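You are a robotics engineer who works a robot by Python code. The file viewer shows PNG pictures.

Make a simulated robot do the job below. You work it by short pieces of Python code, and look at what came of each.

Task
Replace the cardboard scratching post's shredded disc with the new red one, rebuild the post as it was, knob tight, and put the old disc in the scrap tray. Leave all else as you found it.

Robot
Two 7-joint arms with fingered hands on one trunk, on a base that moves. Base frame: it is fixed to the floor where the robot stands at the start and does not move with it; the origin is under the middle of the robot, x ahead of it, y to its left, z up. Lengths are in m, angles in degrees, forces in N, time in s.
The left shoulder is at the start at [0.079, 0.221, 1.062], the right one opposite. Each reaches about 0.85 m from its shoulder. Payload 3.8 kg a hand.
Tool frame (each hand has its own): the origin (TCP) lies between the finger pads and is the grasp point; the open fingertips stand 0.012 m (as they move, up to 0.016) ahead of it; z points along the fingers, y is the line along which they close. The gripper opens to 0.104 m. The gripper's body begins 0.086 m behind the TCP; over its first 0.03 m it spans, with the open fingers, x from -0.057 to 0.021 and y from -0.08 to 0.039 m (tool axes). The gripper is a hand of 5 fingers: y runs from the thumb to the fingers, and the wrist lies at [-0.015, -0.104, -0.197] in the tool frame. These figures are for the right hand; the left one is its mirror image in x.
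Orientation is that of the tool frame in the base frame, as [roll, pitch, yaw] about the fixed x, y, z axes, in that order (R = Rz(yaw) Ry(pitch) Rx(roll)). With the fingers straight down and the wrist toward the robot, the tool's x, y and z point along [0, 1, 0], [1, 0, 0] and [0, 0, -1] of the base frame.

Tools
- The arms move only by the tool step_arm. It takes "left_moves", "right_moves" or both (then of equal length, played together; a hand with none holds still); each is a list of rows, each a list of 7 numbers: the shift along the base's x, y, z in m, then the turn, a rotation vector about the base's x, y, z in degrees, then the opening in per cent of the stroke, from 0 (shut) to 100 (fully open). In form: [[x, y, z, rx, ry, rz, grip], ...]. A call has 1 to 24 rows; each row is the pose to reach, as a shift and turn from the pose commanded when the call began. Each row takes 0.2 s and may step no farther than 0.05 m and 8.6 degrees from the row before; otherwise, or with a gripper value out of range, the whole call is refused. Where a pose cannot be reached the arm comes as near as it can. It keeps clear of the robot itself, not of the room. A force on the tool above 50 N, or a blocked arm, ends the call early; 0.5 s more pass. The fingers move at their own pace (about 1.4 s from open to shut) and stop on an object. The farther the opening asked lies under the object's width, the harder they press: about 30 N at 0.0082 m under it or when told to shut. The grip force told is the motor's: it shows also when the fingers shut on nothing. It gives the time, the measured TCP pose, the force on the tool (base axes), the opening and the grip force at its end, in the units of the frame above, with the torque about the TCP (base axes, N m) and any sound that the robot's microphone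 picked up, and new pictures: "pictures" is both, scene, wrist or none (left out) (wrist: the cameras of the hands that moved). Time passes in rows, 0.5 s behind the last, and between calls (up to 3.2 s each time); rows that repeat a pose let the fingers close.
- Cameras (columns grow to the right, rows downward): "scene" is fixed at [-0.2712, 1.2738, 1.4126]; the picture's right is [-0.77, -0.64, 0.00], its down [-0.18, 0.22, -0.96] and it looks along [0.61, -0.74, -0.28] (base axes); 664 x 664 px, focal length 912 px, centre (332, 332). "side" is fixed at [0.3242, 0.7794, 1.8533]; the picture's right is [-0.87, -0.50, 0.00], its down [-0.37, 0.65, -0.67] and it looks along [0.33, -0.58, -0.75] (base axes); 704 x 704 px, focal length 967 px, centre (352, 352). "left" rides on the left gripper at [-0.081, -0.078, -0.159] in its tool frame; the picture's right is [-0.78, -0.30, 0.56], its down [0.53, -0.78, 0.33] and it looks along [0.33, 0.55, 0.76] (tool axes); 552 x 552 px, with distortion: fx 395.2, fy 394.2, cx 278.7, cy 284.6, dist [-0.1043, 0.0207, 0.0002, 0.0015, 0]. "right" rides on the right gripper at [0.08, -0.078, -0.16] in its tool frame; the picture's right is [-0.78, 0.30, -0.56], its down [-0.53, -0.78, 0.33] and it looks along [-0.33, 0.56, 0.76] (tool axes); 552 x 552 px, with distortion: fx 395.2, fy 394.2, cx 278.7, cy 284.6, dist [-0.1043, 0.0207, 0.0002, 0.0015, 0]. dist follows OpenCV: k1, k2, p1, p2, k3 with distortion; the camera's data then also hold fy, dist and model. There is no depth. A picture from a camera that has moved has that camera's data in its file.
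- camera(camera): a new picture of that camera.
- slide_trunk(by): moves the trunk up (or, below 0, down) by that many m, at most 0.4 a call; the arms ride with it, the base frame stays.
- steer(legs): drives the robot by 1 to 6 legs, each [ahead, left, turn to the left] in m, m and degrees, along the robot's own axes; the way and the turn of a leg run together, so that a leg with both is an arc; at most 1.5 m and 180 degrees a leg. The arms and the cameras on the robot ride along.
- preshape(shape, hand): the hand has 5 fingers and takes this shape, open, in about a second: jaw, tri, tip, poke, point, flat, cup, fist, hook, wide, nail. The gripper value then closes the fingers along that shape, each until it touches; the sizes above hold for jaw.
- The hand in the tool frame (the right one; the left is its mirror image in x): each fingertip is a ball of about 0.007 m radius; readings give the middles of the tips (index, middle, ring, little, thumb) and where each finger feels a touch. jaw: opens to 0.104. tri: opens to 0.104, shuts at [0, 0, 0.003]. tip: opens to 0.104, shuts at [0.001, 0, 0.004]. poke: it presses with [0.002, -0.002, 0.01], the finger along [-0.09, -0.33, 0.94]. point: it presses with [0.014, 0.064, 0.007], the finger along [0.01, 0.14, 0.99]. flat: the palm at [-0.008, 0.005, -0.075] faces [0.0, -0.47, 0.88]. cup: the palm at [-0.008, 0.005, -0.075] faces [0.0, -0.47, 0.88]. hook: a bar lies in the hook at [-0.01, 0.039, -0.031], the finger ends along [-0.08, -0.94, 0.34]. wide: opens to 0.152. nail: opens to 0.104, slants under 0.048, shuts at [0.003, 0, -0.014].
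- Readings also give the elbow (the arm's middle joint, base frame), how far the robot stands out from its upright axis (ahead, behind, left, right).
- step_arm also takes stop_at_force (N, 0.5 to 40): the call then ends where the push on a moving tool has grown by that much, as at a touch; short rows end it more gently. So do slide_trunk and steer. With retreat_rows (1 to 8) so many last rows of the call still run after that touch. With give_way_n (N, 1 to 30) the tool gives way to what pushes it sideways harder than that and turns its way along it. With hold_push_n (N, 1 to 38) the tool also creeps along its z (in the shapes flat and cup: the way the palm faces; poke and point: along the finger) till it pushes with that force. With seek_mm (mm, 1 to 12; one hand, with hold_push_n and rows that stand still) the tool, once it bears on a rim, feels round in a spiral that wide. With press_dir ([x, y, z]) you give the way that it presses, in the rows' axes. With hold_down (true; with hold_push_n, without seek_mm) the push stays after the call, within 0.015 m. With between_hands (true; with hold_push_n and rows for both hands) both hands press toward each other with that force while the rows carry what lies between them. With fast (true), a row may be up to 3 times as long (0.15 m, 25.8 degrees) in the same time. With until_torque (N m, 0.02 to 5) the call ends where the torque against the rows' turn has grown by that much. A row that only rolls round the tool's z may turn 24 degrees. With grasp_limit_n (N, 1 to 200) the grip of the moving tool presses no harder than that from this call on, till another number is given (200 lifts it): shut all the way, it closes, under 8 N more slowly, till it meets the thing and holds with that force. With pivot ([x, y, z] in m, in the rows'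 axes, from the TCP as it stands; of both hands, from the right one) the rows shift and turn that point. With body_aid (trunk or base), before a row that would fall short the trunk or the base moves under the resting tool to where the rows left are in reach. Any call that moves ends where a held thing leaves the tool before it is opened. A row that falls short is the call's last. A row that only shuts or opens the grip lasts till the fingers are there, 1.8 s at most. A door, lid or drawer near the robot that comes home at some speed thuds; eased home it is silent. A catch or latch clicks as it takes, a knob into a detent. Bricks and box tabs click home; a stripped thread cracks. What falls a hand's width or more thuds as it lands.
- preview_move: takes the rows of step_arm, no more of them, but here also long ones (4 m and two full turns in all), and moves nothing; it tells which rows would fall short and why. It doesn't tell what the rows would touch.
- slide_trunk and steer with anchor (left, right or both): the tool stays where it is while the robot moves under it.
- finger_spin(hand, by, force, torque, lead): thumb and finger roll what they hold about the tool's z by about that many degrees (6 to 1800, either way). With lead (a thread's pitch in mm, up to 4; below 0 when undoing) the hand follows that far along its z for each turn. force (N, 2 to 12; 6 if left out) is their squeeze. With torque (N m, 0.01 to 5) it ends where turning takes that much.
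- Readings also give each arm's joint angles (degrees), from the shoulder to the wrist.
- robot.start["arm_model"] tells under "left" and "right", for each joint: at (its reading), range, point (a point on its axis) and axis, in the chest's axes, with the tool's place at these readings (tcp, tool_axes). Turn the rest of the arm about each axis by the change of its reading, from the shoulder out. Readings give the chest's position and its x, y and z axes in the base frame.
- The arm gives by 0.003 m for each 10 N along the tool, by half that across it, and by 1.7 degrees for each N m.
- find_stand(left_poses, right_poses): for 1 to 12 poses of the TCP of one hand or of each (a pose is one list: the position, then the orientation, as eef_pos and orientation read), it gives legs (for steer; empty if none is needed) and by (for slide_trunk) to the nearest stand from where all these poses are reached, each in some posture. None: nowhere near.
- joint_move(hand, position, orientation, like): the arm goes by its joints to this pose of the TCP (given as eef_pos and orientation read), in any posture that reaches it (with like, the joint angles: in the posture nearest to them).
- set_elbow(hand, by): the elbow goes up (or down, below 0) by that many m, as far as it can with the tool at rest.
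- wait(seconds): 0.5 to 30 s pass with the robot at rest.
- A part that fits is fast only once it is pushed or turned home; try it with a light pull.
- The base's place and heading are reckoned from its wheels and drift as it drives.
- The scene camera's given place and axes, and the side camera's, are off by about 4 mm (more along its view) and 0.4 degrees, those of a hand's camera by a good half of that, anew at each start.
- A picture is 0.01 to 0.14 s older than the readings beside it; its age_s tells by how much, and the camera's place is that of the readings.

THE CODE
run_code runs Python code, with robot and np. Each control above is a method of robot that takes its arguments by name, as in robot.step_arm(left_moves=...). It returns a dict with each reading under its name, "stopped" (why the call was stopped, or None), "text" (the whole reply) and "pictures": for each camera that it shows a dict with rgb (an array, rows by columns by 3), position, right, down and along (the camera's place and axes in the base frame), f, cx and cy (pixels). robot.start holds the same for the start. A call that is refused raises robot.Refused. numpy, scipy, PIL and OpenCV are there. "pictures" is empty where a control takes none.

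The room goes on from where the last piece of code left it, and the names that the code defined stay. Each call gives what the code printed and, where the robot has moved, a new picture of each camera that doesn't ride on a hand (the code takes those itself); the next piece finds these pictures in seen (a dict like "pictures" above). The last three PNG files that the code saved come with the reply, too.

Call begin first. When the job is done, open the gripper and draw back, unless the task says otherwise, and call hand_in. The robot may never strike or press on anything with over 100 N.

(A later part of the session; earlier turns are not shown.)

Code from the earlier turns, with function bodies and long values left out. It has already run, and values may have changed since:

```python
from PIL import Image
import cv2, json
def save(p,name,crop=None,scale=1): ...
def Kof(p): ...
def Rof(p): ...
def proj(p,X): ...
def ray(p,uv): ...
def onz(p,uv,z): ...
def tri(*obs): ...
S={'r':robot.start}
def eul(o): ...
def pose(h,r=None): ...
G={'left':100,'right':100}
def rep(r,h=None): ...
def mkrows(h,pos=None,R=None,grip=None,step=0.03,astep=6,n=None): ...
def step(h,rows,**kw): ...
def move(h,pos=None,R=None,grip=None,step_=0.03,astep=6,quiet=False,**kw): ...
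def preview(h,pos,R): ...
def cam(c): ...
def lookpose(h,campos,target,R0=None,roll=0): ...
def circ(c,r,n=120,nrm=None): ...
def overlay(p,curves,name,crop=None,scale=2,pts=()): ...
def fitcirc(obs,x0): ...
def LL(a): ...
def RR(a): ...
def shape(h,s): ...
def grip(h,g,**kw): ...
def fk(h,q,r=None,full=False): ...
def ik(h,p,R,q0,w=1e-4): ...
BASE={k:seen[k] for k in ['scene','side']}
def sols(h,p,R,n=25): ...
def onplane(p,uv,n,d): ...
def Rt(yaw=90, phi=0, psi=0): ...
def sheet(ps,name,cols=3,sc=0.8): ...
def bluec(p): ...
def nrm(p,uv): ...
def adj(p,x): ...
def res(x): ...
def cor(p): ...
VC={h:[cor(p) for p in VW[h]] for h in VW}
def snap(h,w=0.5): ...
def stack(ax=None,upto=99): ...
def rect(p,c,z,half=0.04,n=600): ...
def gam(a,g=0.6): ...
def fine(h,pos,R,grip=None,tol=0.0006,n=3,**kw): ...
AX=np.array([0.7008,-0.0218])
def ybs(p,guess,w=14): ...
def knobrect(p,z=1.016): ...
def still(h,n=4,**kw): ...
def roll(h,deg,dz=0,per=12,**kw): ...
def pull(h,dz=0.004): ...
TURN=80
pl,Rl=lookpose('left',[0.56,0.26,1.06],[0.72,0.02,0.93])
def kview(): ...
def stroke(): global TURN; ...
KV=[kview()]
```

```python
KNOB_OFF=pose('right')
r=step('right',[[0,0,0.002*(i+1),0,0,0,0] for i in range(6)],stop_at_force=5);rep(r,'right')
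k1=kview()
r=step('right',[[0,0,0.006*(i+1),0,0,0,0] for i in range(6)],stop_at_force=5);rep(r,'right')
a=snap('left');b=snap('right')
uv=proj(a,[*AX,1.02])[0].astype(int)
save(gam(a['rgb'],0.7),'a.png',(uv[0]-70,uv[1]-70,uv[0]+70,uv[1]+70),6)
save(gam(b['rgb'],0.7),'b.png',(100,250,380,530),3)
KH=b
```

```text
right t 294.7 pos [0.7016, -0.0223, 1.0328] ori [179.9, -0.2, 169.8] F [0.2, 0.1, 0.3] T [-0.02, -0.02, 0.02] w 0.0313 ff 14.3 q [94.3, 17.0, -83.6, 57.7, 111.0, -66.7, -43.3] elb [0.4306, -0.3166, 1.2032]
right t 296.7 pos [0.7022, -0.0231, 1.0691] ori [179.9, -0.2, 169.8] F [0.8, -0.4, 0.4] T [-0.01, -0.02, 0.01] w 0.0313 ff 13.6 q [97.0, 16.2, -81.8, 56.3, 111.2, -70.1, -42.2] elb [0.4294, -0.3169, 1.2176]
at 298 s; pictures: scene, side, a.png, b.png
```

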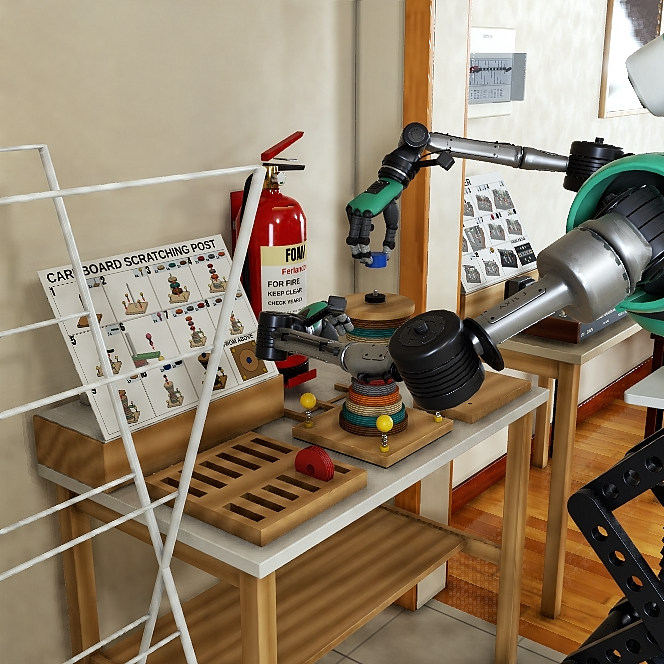

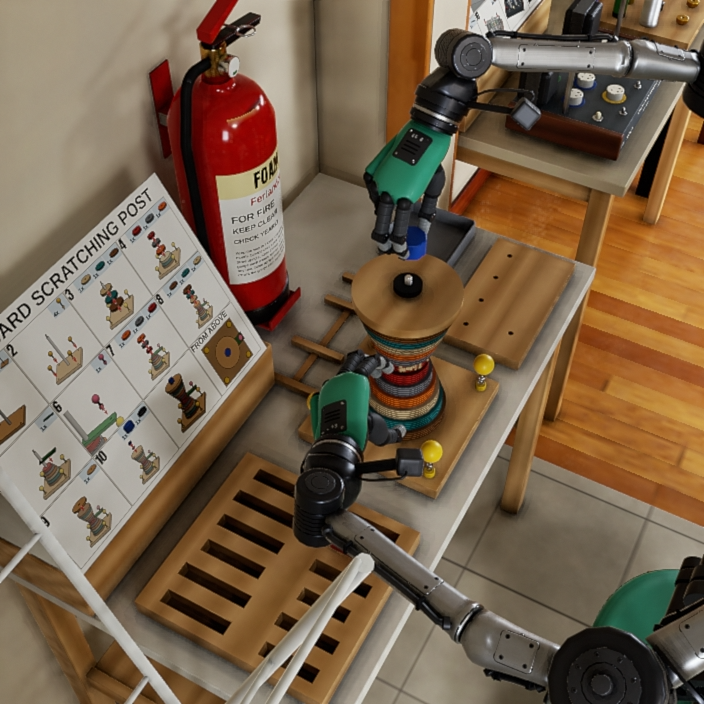

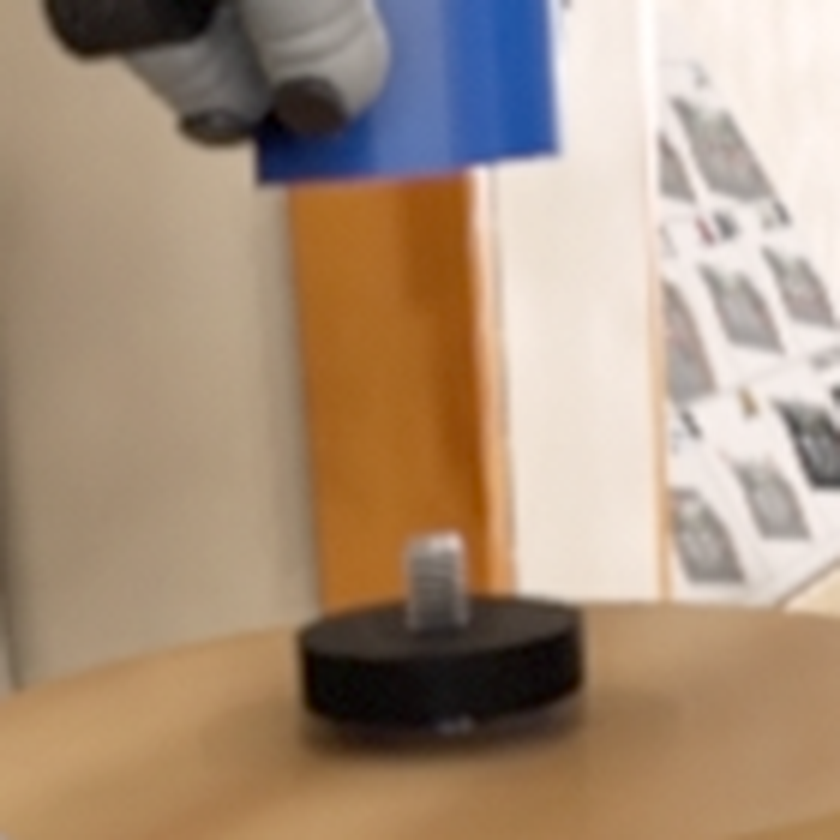

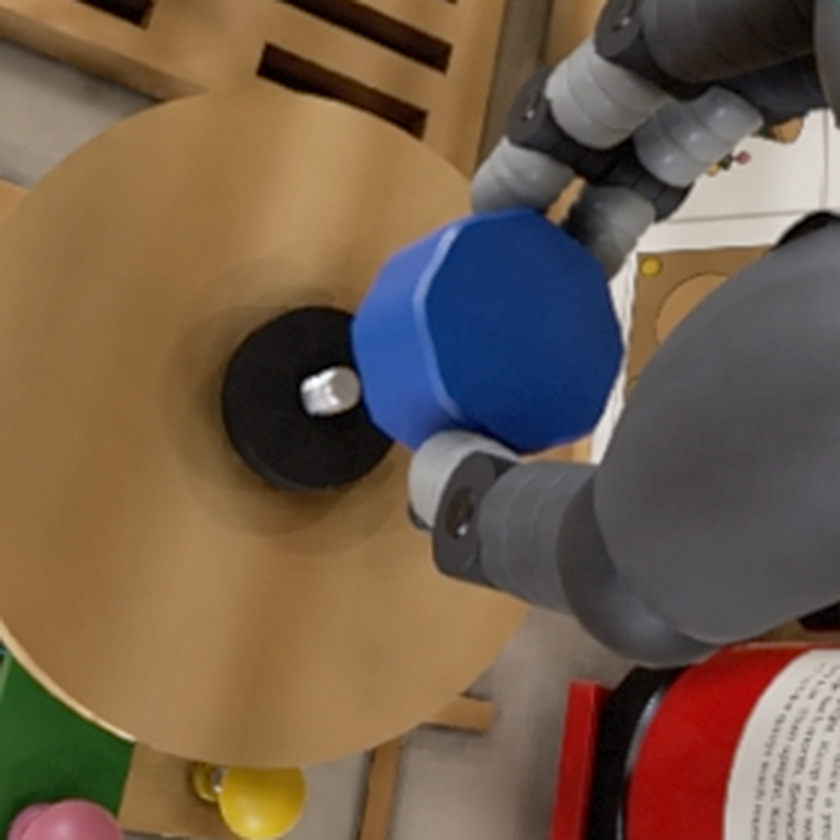

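```python
def ortho(p,z,x0=0.53,x1=1.08,y0=-0.5,y1=0.52,res=0.0008,grid=True):
    xs=np.arange(x1,x0,-res);ys=np.arange(y1,y0,-res)
    X,Y=np.meshgrid(xs,ys,indexing='ij');Pts=np.stack([X.ravel(),Y.ravel(),np.full(X.size,z)],1)
    uv=proj(p,Pts);c=(Pts-p['position'])@Rof(p).T; bad=(c[:,2]<0.05)|(np.hypot(c[:,0],c[:,1])>1.3*c[:,2]); uv[bad]=-10
    uv=uv.reshape(*X.shape,2).astype(np.float32)
    im=cv2.remap(p['rgb'],uv[...,0],uv[...,1],cv2.INTER_CUBIC)
    if grid:
        g=0.05 if grid is True else grid
        for x in np.arange(np.ceil(x0/g)*g,x1,g):
            v=int((x1-x)/res);cv2.line(im,(0,v),(im.shape[1],v),(0,255,255),1);cv2.putText(im,'%.2f'%x,(2,v-2),0,0.4,(255,255,255),1)
        for y in np.arange(np.ceil(y0/g)*g,y1,g):
            u=int((y1-y)/res);cv2.line(im,(u,0),(u,im.shape[0]),(0,255,255),1);cv2.putText(im,'%.2f'%y,(u+2,12),0,0.4,(255,255,255),1)
    return im
print('stud top',tri((a,((uv[0]-70+437/6),(uv[1]-70+537/6))),(b,(100+342/3,250+388/3))))
print('holes',tri((VC['left'][2],((1367-994)/.9,236/.9)),(VC['right'][1],((665-497)/.9,460/.9)),(VC['right'][0],(179/.9,336/.9))))
move('right',[0.66,-0.20,1.07],Rt(110))
move('right',[0.64,-0.30,1.0],Rt(90))
b=snap('right');save(b,'c.png',scale=1.6)
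Image.fromarray(ortho(BASE['side'],0.72)).save('a.png')
Image.fromarray(ortho(b,0.739,0.53,1.0,-0.5,0.0,0.0006)).save('b.png')
```

```text
stud top (array([ 0.7012, -0.0234,  1.0058]), [[-0.9, -0.4], [-1.2, 0.2]])
holes (array([ 0.6881, -0.2192,  0.7451]), [[-0.4, -0.1], [-0.1, 0.9], [-0.7, -0.4]])
right t 300.2 pos [0.659, -0.1991, 1.0701] ori [180.0, -0.2, 109.8] F [0.1, -0.5, 0.1] T [0.04, -0.02, 0.03] w 0.0314 ff 13.6 q [110.2, 54.2, -98.0, 104.4, 79.6, -60.4, 35.1] elb [0.3327, -0.4831, 1.251]
right t 301.7 pos [0.6425, -0.2997, 1.0003] ori [-179.9, 0.0, 89.9] F [0.4, 0.4, -1.0] T [-0.03, -0.02, -0.03] w 0.0314 ff 14.0 q [104.2, 67.6, -101.7, 112.0, 63.4, -60.7, 52.8] elb [0.282, -0.5217, 1.2179]
at 302 s; pictures: scene, side, c.png, a.png, b.png
```

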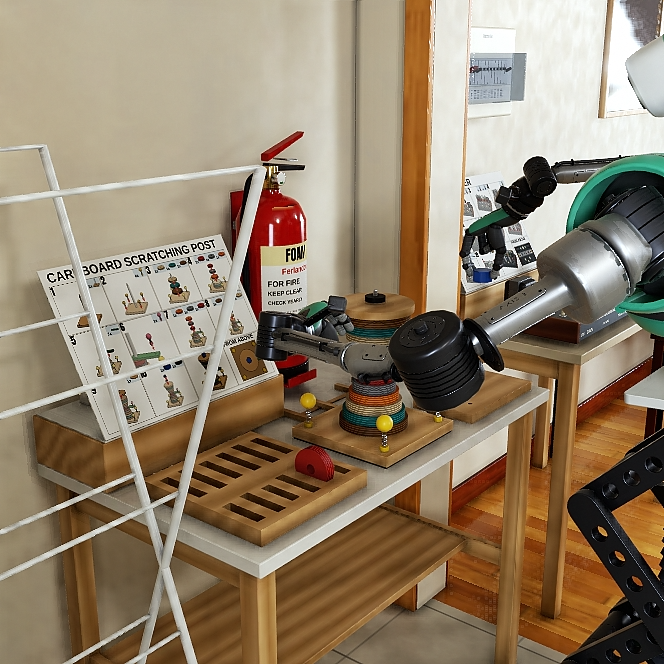

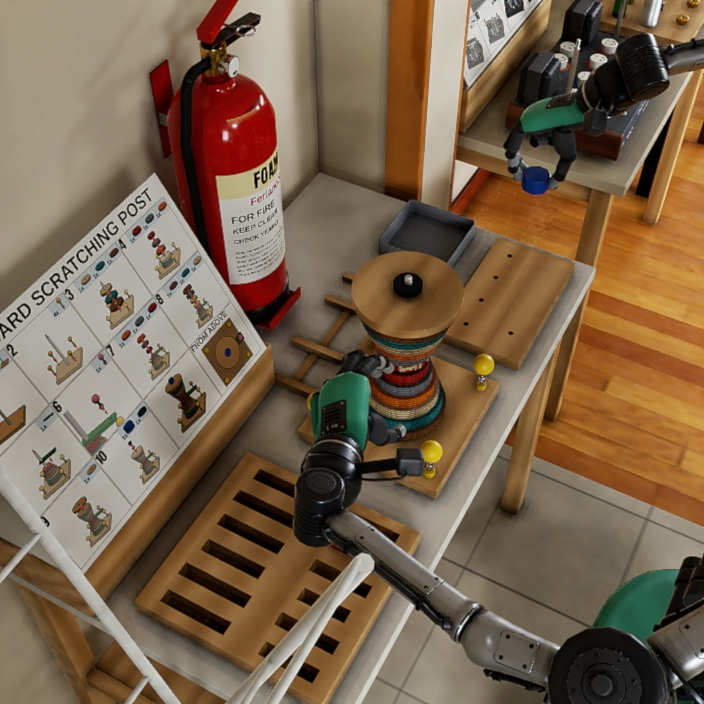

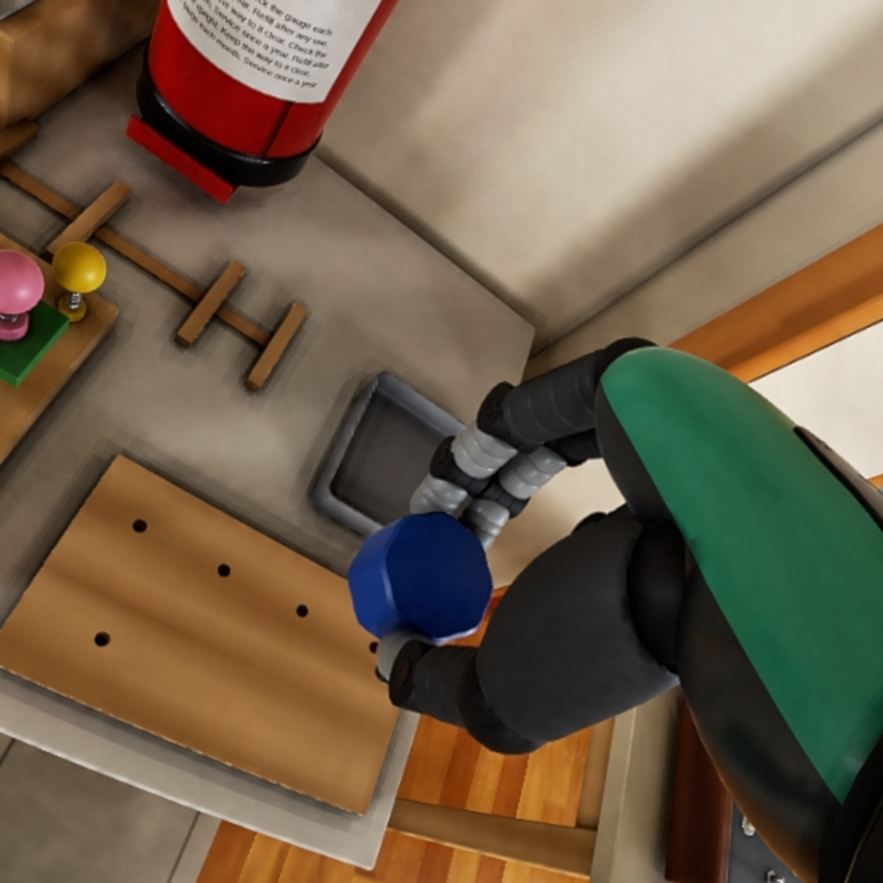

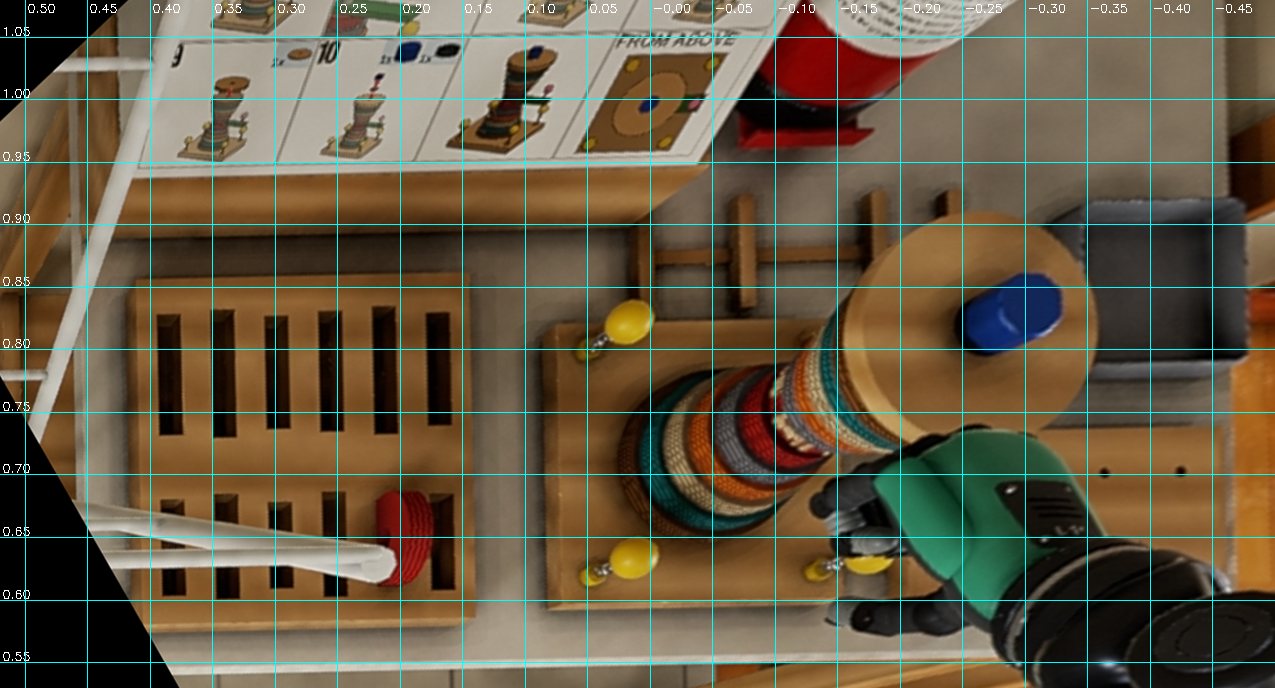

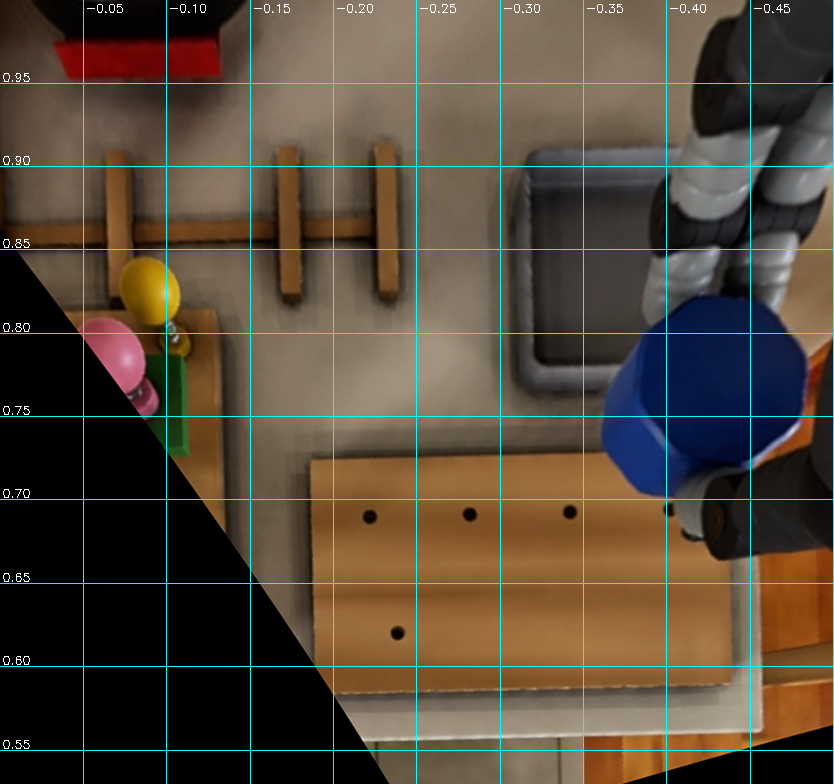

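```python
KP=np.array([0.655,-0.212])
move('right',[*KP+[0,-0.03],0.88],Rt(90))
move('right',[*KP,0.785],Rt(90))
def down(h,d,f=3,per=0.002,**kw):
    N=int(np.ceil(d/per)); r=None
    while N>0:
        n=min(N,24); r=step(h,[[0,0,-per*(i+1),0,0,0,G[h]] for i in range(n)],stop_at_force=f,**kw); N-=n
        if r['stopped']: break
    rep(r,h); return r
r=down('right',0.034)
print(r['text'])
```

```text
right t 303.7 pos [0.6543, -0.2437, 0.8791] ori [-179.8, 0.1, 90.0] F [0.3, -0.6, -0.2] T [0.05, -0.02, 0.03] w 0.0313 ff 14.3 q [91.6, 54.3, -107.3, 104.5, 46.4, -52.5, 69.6] elb [0.335, -0.4807, 1.1881]
right t 305.0 pos [0.6551, -0.2093, 0.7857] ori [179.5, 0.1, 90.1] F [0.5, 0.3, 1.2] T [-0.01, 0.0, 0.0] w 0.0311 ff 13.8 q [80.9, 44.7, -109.0, 95.1, 33.5, -48.0, 80.7] elb [0.362, -0.4457, 1.14]
right t 308.7 pos [0.6538, -0.2093, 0.7574] ori [179.4, 0.1, 90.1] F [-0.2, -0.1, 1.3] T [-0.02, -0.01, 0.02] w 0.031 ff 14.1 q [78.4, 42.5, -110.2, 91.4, 30.5, -45.6, 83.4] elb [0.3662, -0.4408, 1.1252]
STOPPED: stopped in row 16 (right hand): the force on the tool changed by as much as was asked; the commanded pose now lies on the row's line, as far along as the tool got
t: 308.7
left_eef_pos: [0.6473, 0.1239, 0.9469]
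left_orientation: [142.9, 32.8, 25.4]
left_wrist_force: [-0.8, -0.4, 0.6]
left_torque: [0.04, 0.0, 0.02]
left_grip_width: 0.063
left_finger_force: 0.0
left_shape: tri
left_fingertips: [[-0.008, 0.0376, 0.0044], [0.0091, 0.0376, 0.004], [0.0252, -0.0075, -0.0559], [0.0364, -0.0082, -0.0617], [0.0004, -0.0394, 0.0028]]
left_joint angles: [47.0, 49.3, -47.0, 73.7, 139.0, -58.9, -54.5]
left_elbow: [0.2955, 0.3911, 1.0651]
right_eef_pos: [0.6538, -0.2093, 0.7574]
right_orientation: [179.4, 0.1, 90.1]
right_wrist_force: [-0.2, -0.1, 1.3]
right_torque: [-0.02, -0.01, 0.02]
right_grip_width: 0.031
right_finger_force: 14.1
right_shape: tri
right_fingertips: [[0.0091, 0.022, 0.0047], [-0.0088, 0.0206, 0.0043], [-0.0254, -0.0054, -0.0657], [-0.0368, -0.006, -0.0715], [-0.0004, -0.0253, 0.0031]]
right_touch: [[0.0075, 0.0176, 0.0043], [-0.0083, 0.0172, 0.0038], -, -, [-0.0002, -0.0196, 0.0037]]
right_joint angles: [78.4, 42.5, -110.2, 91.4, 30.5, -45.6, 83.4]
right_elbow: [0.3662, -0.4408, 1.1252]
right joints allow a turn about the tool's z of: [120.0, -30.0]
trunk travel left (down, up): [-0.277, 0.179]
robot x, y, heading: [0.1067, -0.0399, 0.2]
stands out: [0.612, 0.372, 0.501, 0.474]
chest position: [0.1034, -0.0402, 1.2051]
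chest axes: [[0.9963, 0.002, -0.0859], [-0.002, 1.0, -0.0001], [0.0859, 0.0002, 0.9963]]
stopped in row 16 (right hand): the force on the tool changed by as much as was asked; the commanded pose now lies on the row's line, as far along as the tool got
at 309 s; pictures: scene, side
```

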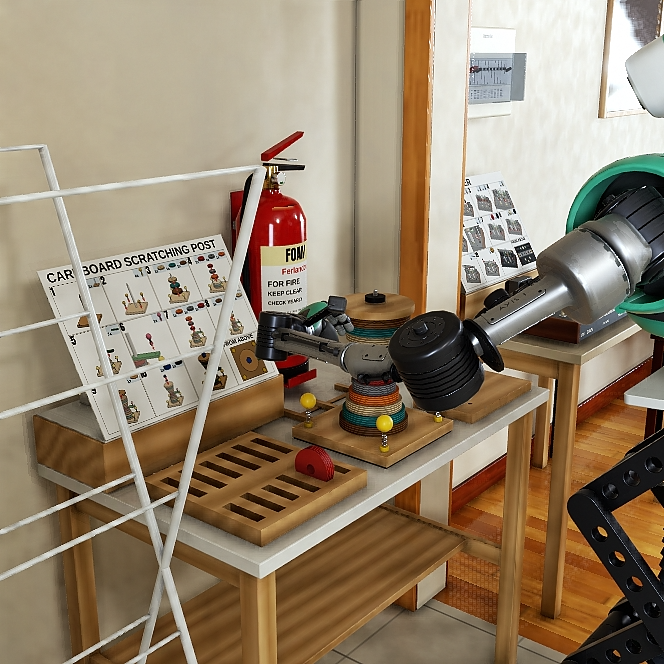

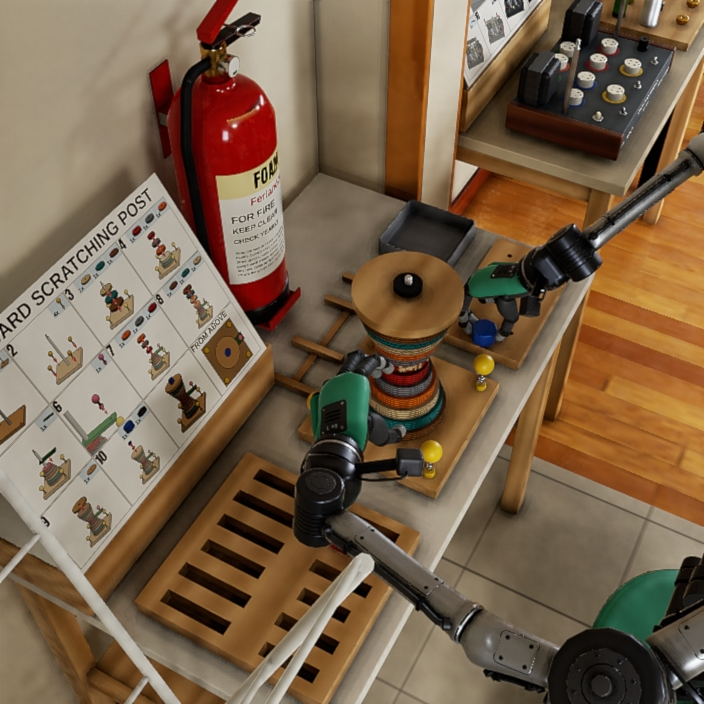

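```python
KPOSE=pose('right')
grip('right',55)
move('right',[0.655,-0.23,0.86],Rt(90),quiet=True)
kb=snap('right')
move('right',[0.65,-0.22,1.06],Rt(100),quiet=True)
move('right',[*AX,1.05],Rt(115))
grip('right',85)
a1=snap('left');t1=pose('right');f1=S['r']['right_fingertips']
move('right',[*AX,1.05],Rt(178))
a2=snap('left');t2=pose('right')
def toolcurves(t):
    p,R=t;cs=[]
    for th in [0,15,27]:
        u=np.array([np.sin(np.radians(th)),0,-np.cos(np.radians(th))])
        cs.append(p+R.apply(np.array([0,0,0.004])+np.outer(np.linspace(0,0.136,10),u)))
    return cs
for a,t,n in [(a1,t1,'a.png'),(a2,t2,'b.png')]:
    a=dict(a);a['rgb']=gam(a['rgb'],0.7)
    overlay(a,toolcurves(t),n,(150,0,430,230),4,pts=[t[0]+t[1].apply(f) for f in f1]+[t[0]+t[1].apply([0,0,-0.075])])
```

```text
right t 316.1 pos [0.7004, -0.0206, 1.0494] ori [-179.6, 0.0, 114.8] F [0.7, 0.0, -0.4] T [0.0, 0.04, 0.0] w 0.0574 ff 0.0 q [104.6, 22.5, -95.8, 82.3, 76.2, -59.8, 41.1] elb [0.4194, -0.3486, 1.2465]
right t 320.0 pos [0.7022, -0.0214, 1.0502] ori [179.7, 0.2, 178.3] F [0.1, 0.9, 0.3] T [0.02, -0.02, 0.01] w 0.0902 ff 0.1 q [93.7, 12.7, -77.3, 49.9, 110.3, -75.4, -53.5] elb [0.4328, -0.2994, 1.2012]
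at 321 s; pictures: scene, side, a.png, b.png
```

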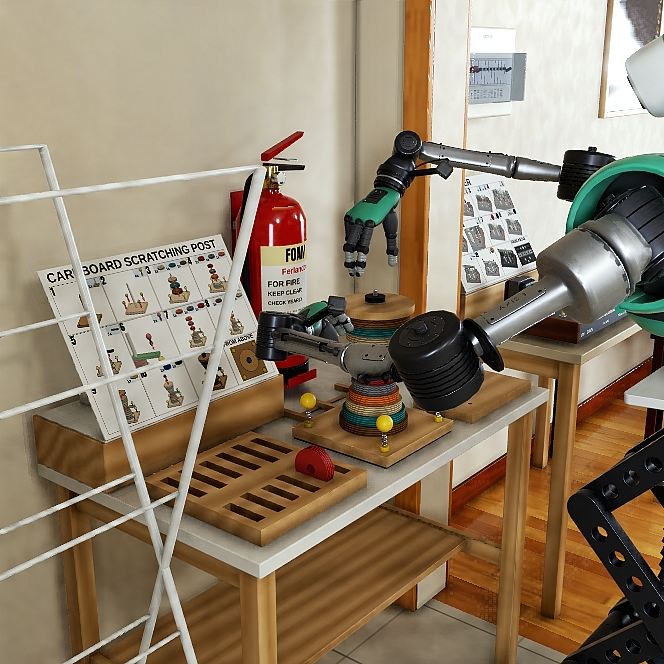

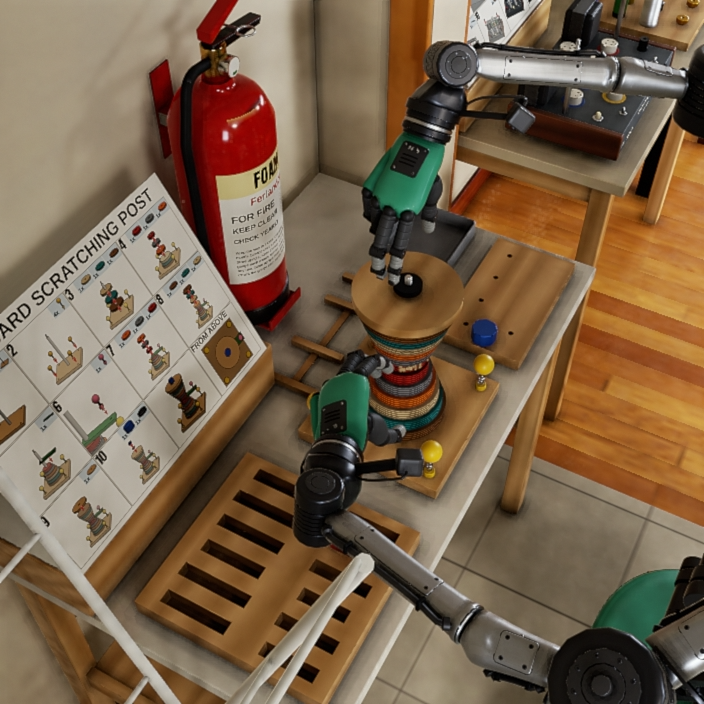

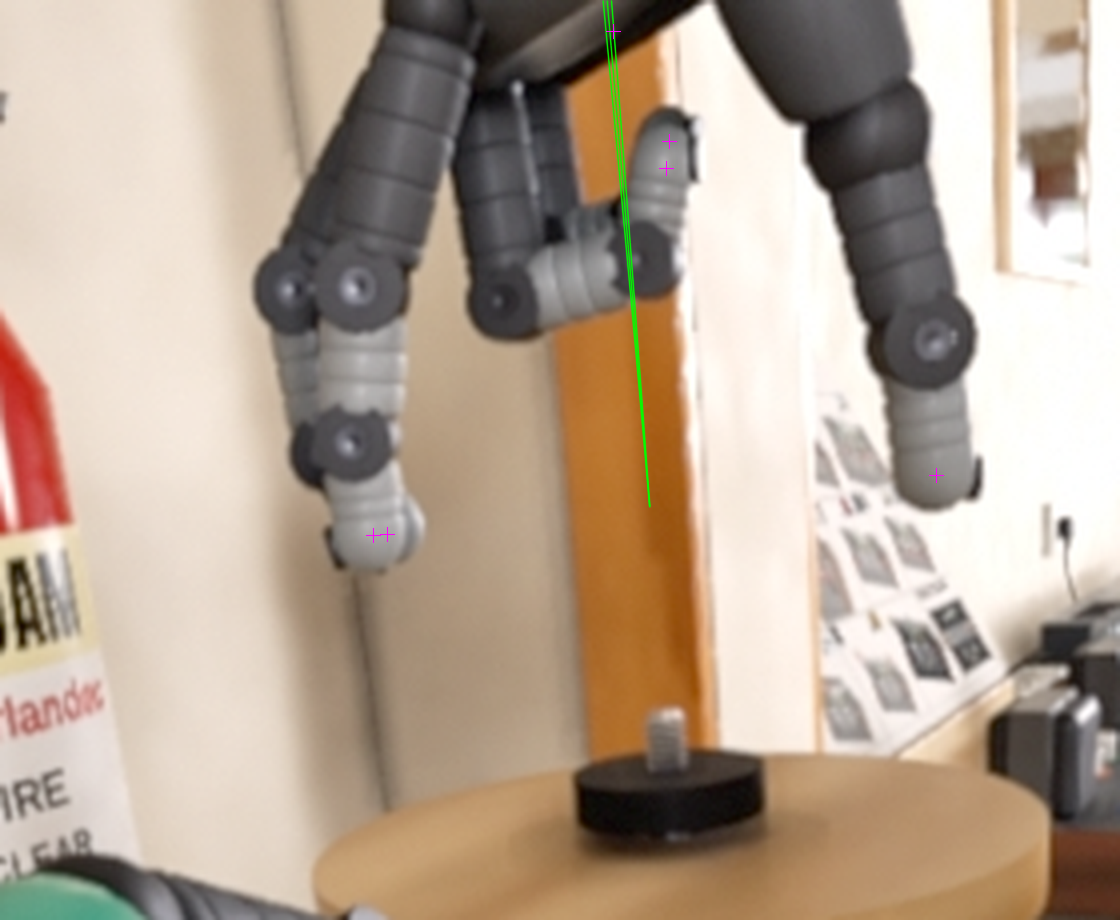

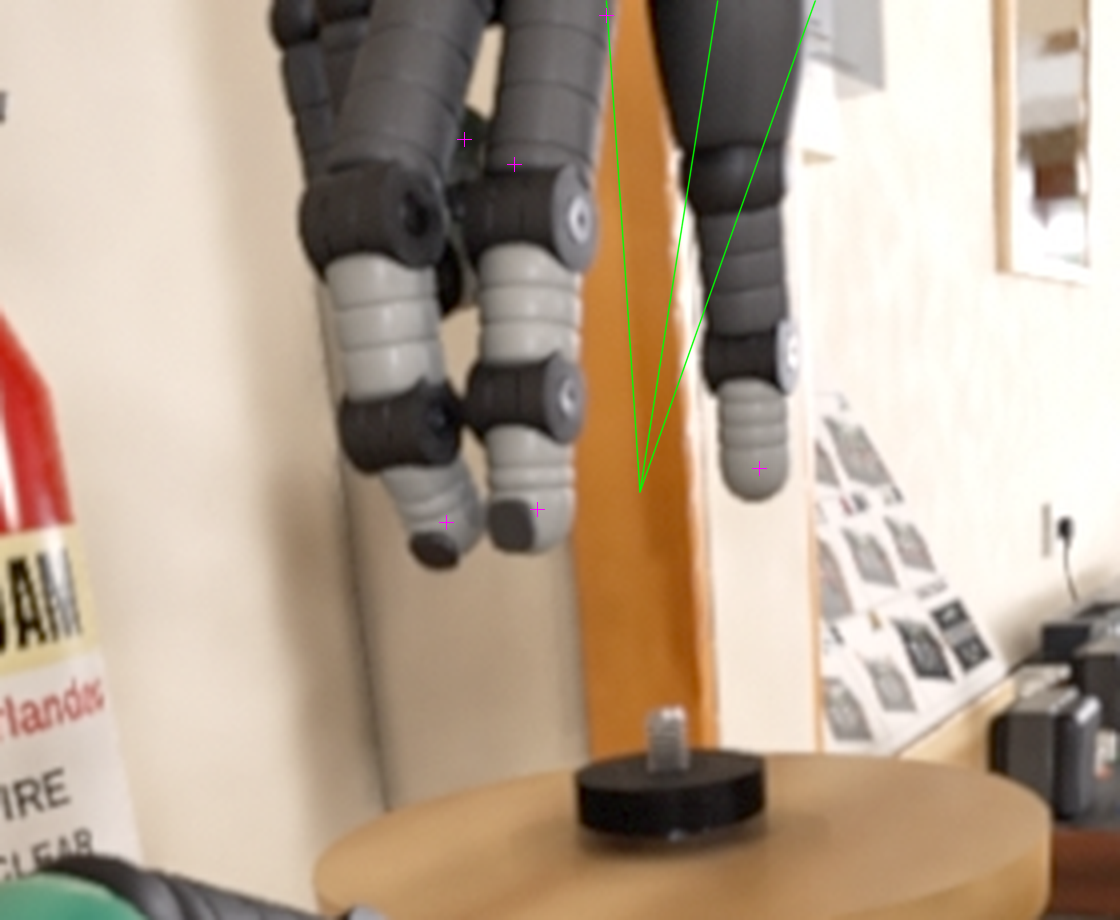

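```python
move('right',[*AX,1.04],Rt(100),grip=50)
fine('right',np.r_[AX,1.012],Rt(100))
r=down('right',0.022,f=3)
b=snap('right');a=snap('left')
uv=proj(a,[*AX,1.0])[0].astype(int)
save(gam(a['rgb'],0.7),'a.png',(uv[0]-70,uv[1]-70,uv[0]+70,uv[1]+70),6)
save(gam(b['rgb'],0.7),'b.png',(100,250,380,530),3)
print(S['r']['right_fingertips'],S['r'].get('right_touch'))
```

```text
right t 323.7 pos [0.7011, -0.0216, 1.0411] ori [-179.9, -0.3, 99.6] F [0.1, -0.2, -0.1] T [-0.02, 0.02, -0.01] w 0.0514 ff 0.0 q [107.5, 19.7, -99.5, 83.4, 70.7, -65.4, 61.0] elb [0.4209, -0.33, 1.2537]
right t 328.6 pos [0.7017, -0.0199, 0.9953] ori [-179.9, -0.1, 100.1] F [-0.2, 0.5, 0.7] T [-0.02, -0.02, 0.02] w 0.0517 ff 0.2 q [101.7, 19.2, -101.4, 82.9, 65.1, -61.5, 63.3] elb [0.4266, -0.3295, 1.2366]
STOPPED: stopped in row 11 (right hand): the force on the tool changed by as much as was asked; the commanded pose now lies on the row's line, as far along as the tool got
[[0.0085, 0.0332, 0.0042], [-0.0091, 0.0332, 0.004], [-0.025, -0.0067, -0.055], [-0.0363, -0.0073, -0.0615], [-0.0004, -0.0335, 0.003]] [None, [-0.0128, 0.0319, 0.0127], None, None, None]
at 330 s; pictures: scene, side, a.png, b.png
```

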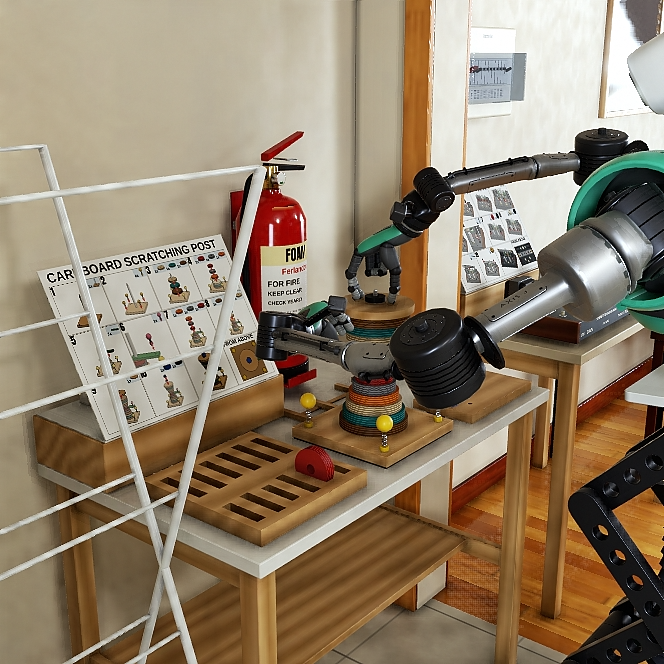

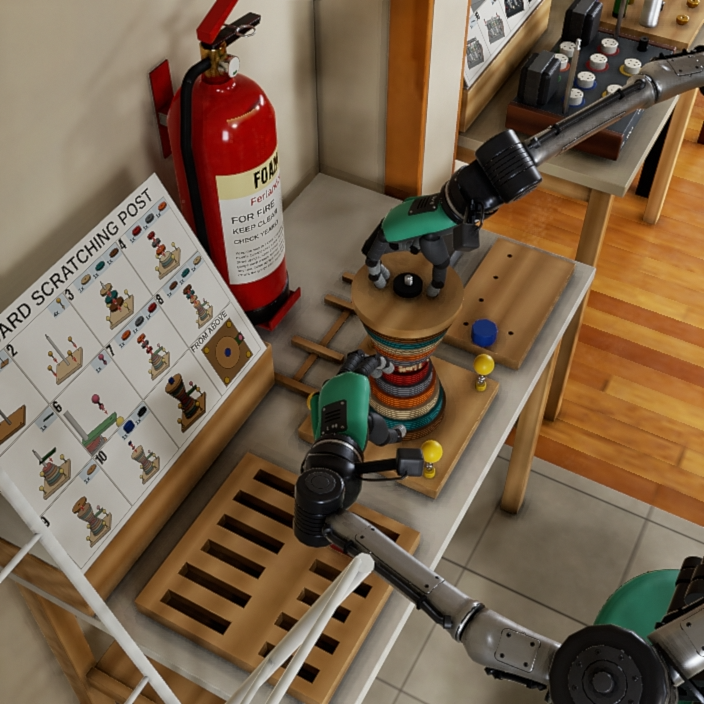

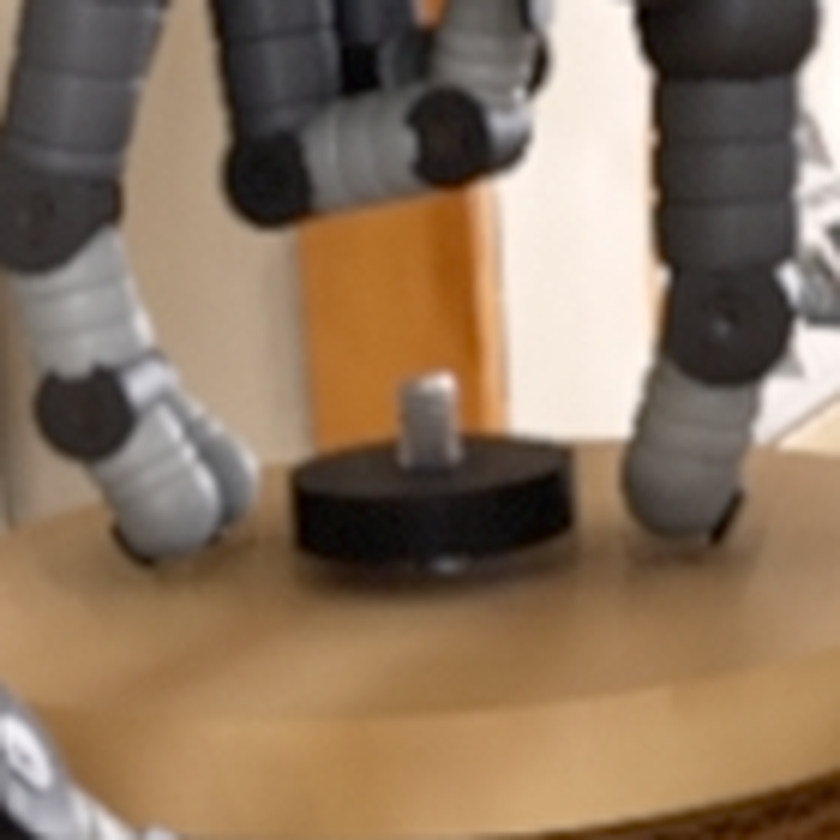

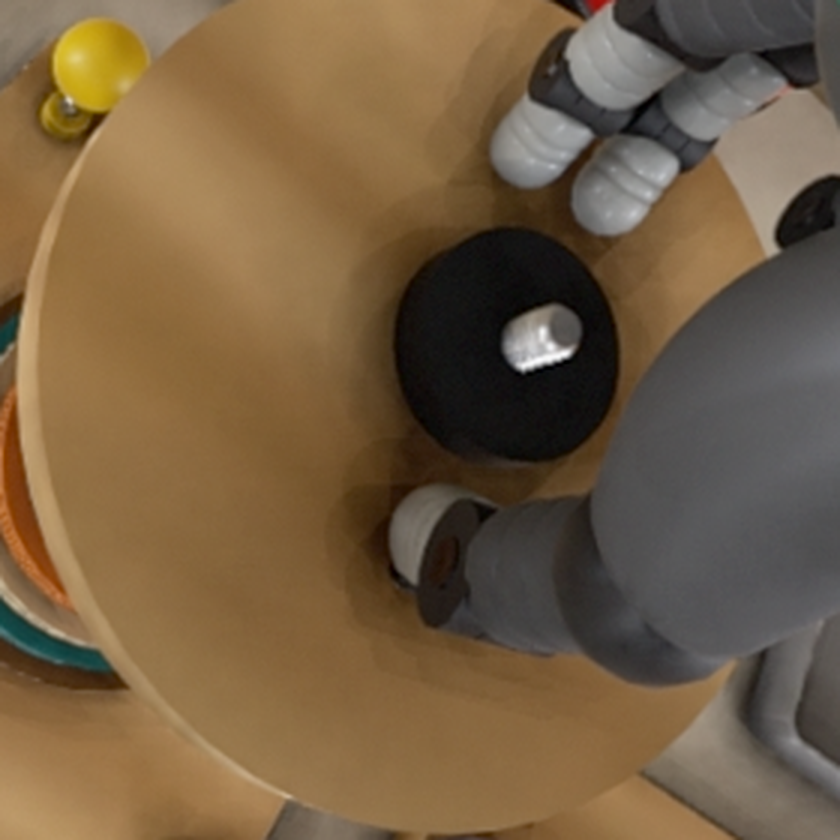

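```python
step('right',[[0,-0.001,0.0008,0,0,0,50]])
r=step('right',[[0,0,0,0,0,0,0]]*3,grasp_limit_n=8);r=still('right');rep(r,'right');print(r['right_touch'],r['right_mean force'])
WOFF=pose('right');WH=snap('right')
r=step('right',[[0,0,0.002*(i+1),0,0,0,0] for i in range(16)],stop_at_force=5);rep(r,'right');print(r['right_touch'])
b=snap('right');a=snap('left')
uv=proj(a,[*AX,1.0])[0].astype(int)
save(gam(a['rgb'],0.7),'a.png',(uv[0]-70,uv[1]-70,uv[0]+70,uv[1]+70),6)
save(gam(b['rgb'],0.45),'b.png',(100,250,380,530),3)
```

```text
right t 333.4 pos [0.7006, -0.0213, 0.9957] ori [-179.6, -0.2, 100.1] F [-0.6, 0.7, 0.5] T [-0.04, -0.02, 0.02] w 0.0302 ff 7.7 q [101.8, 19.4, -101.3, 83.2, 65.2, -61.6, 63.3] elb [0.4254, -0.3295, 1.2351]
[[0.0071, 0.0171, 0.0042], [-0.0081, 0.0166, 0.0046], None, None, [-0.0009, -0.0196, 0.0036]] [0.01, -0.04, 0.25]
right t 337.4 pos [0.7018, -0.0221, 1.0268] ori [-179.6, -0.2, 100.2] F [-0.2, -0.9, -1.1] T [0.02, 0.01, -0.03] w 0.0291 ff 7.9 q [103.8, 19.7, -99.0, 83.1, 67.7, -64.3, 60.9] elb [0.4269, -0.3318, 1.2467]
[[0.0071, 0.017, 0.0049], [-0.0075, 0.0173, 0.0045], None, None, [-0.0013, -0.0186, 0.0032]]
at 338 s; pictures: scene, side, a.png, b.png
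```

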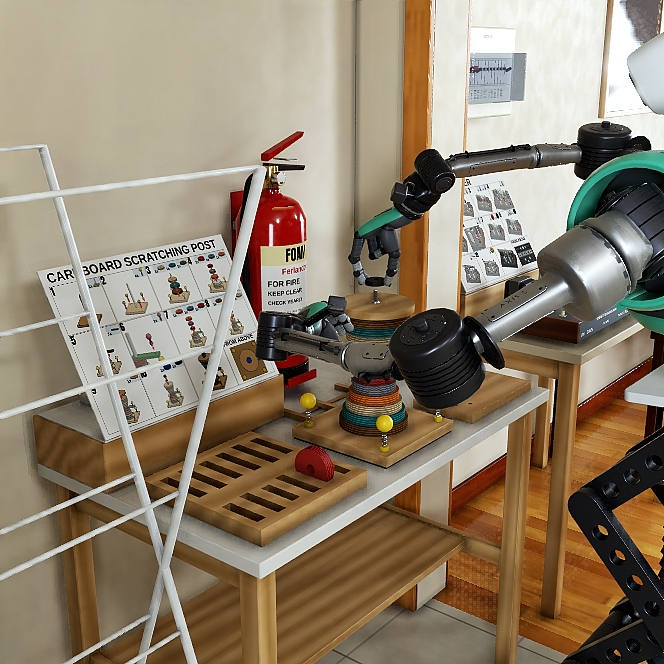

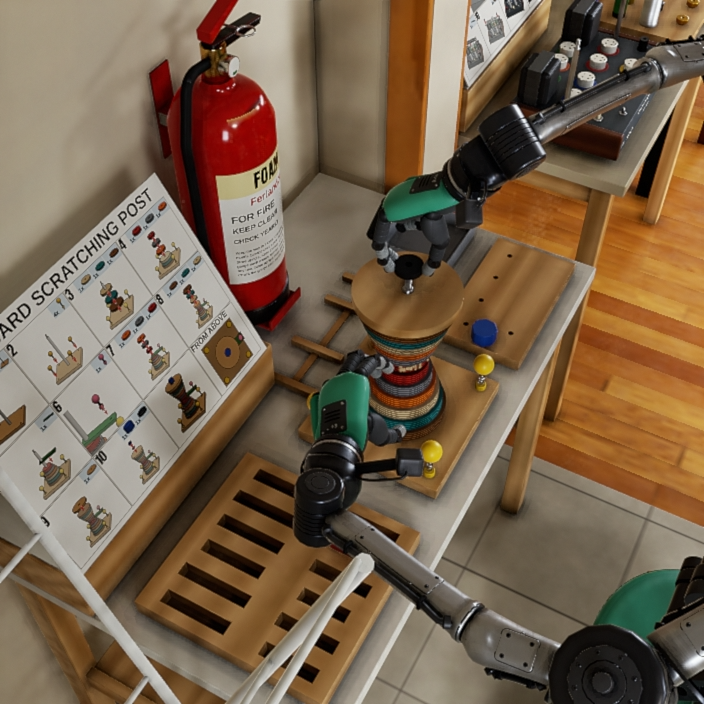

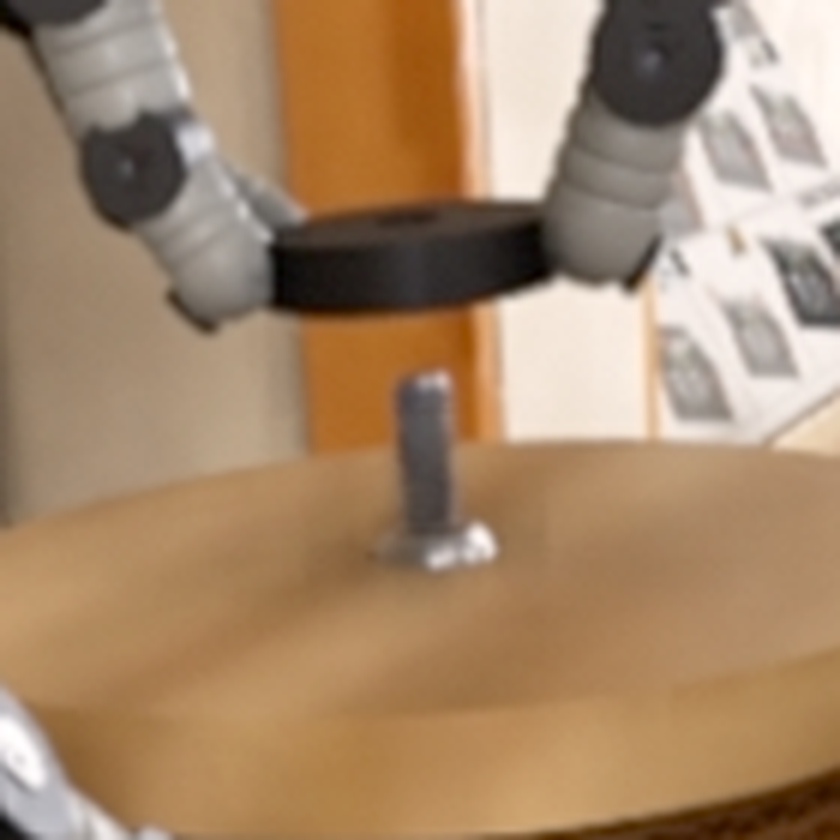

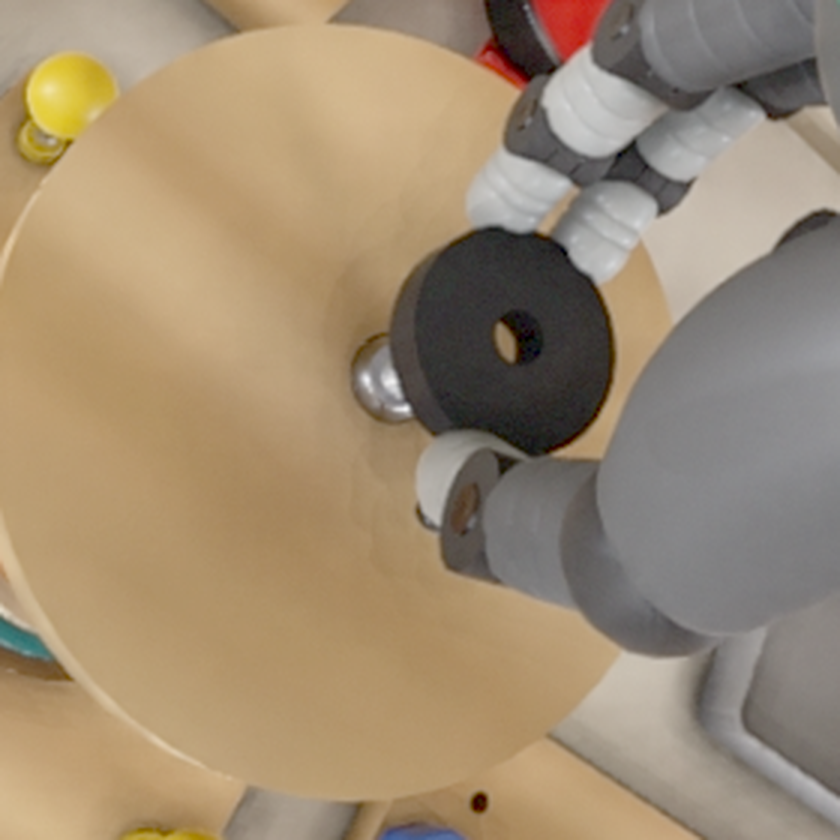

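```python
KC=onz(kb,bluec(kb),0.7535);print(KC,KPOSE[0])
move('right',[0.69,-0.05,1.06],Rt(100),quiet=True)
move('right',[0.65,-0.23,1.04],Rt(90),quiet=True)
move('right',[0.654,-0.22,0.84],Rt(90),quiet=True)
fine('right',np.r_[KPOSE[0][:2],0.795],Rt(90))
r=down('right',0.026,f=2.5)
b=snap('right');save(gam(b['rgb'],0.6),'b.png',(100,250,380,530),3)
```

```text
[ 0.6526 -0.2079  0.7535] [ 0.6538 -0.2093  0.7574]
right t 348.9 pos [0.6524, -0.209, 0.7747] ori [-180.0, -0.2, 90.1] F [0.1, 0.1, 0.2] T [0.02, -0.04, -0.03] w 0.0322 ff 7.7 q [81.3, 43.0, -111.8, 93.2, 33.2, -46.1, 82.9] elb [0.3675, -0.4396, 1.1424]
STOPPED: stopped in row 13 (right hand): the force on the tool changed by as much as was asked; the commanded pose now lies on the row's line, as far along as the tool got
at 349 s; pictures: scene, side, b.png
```

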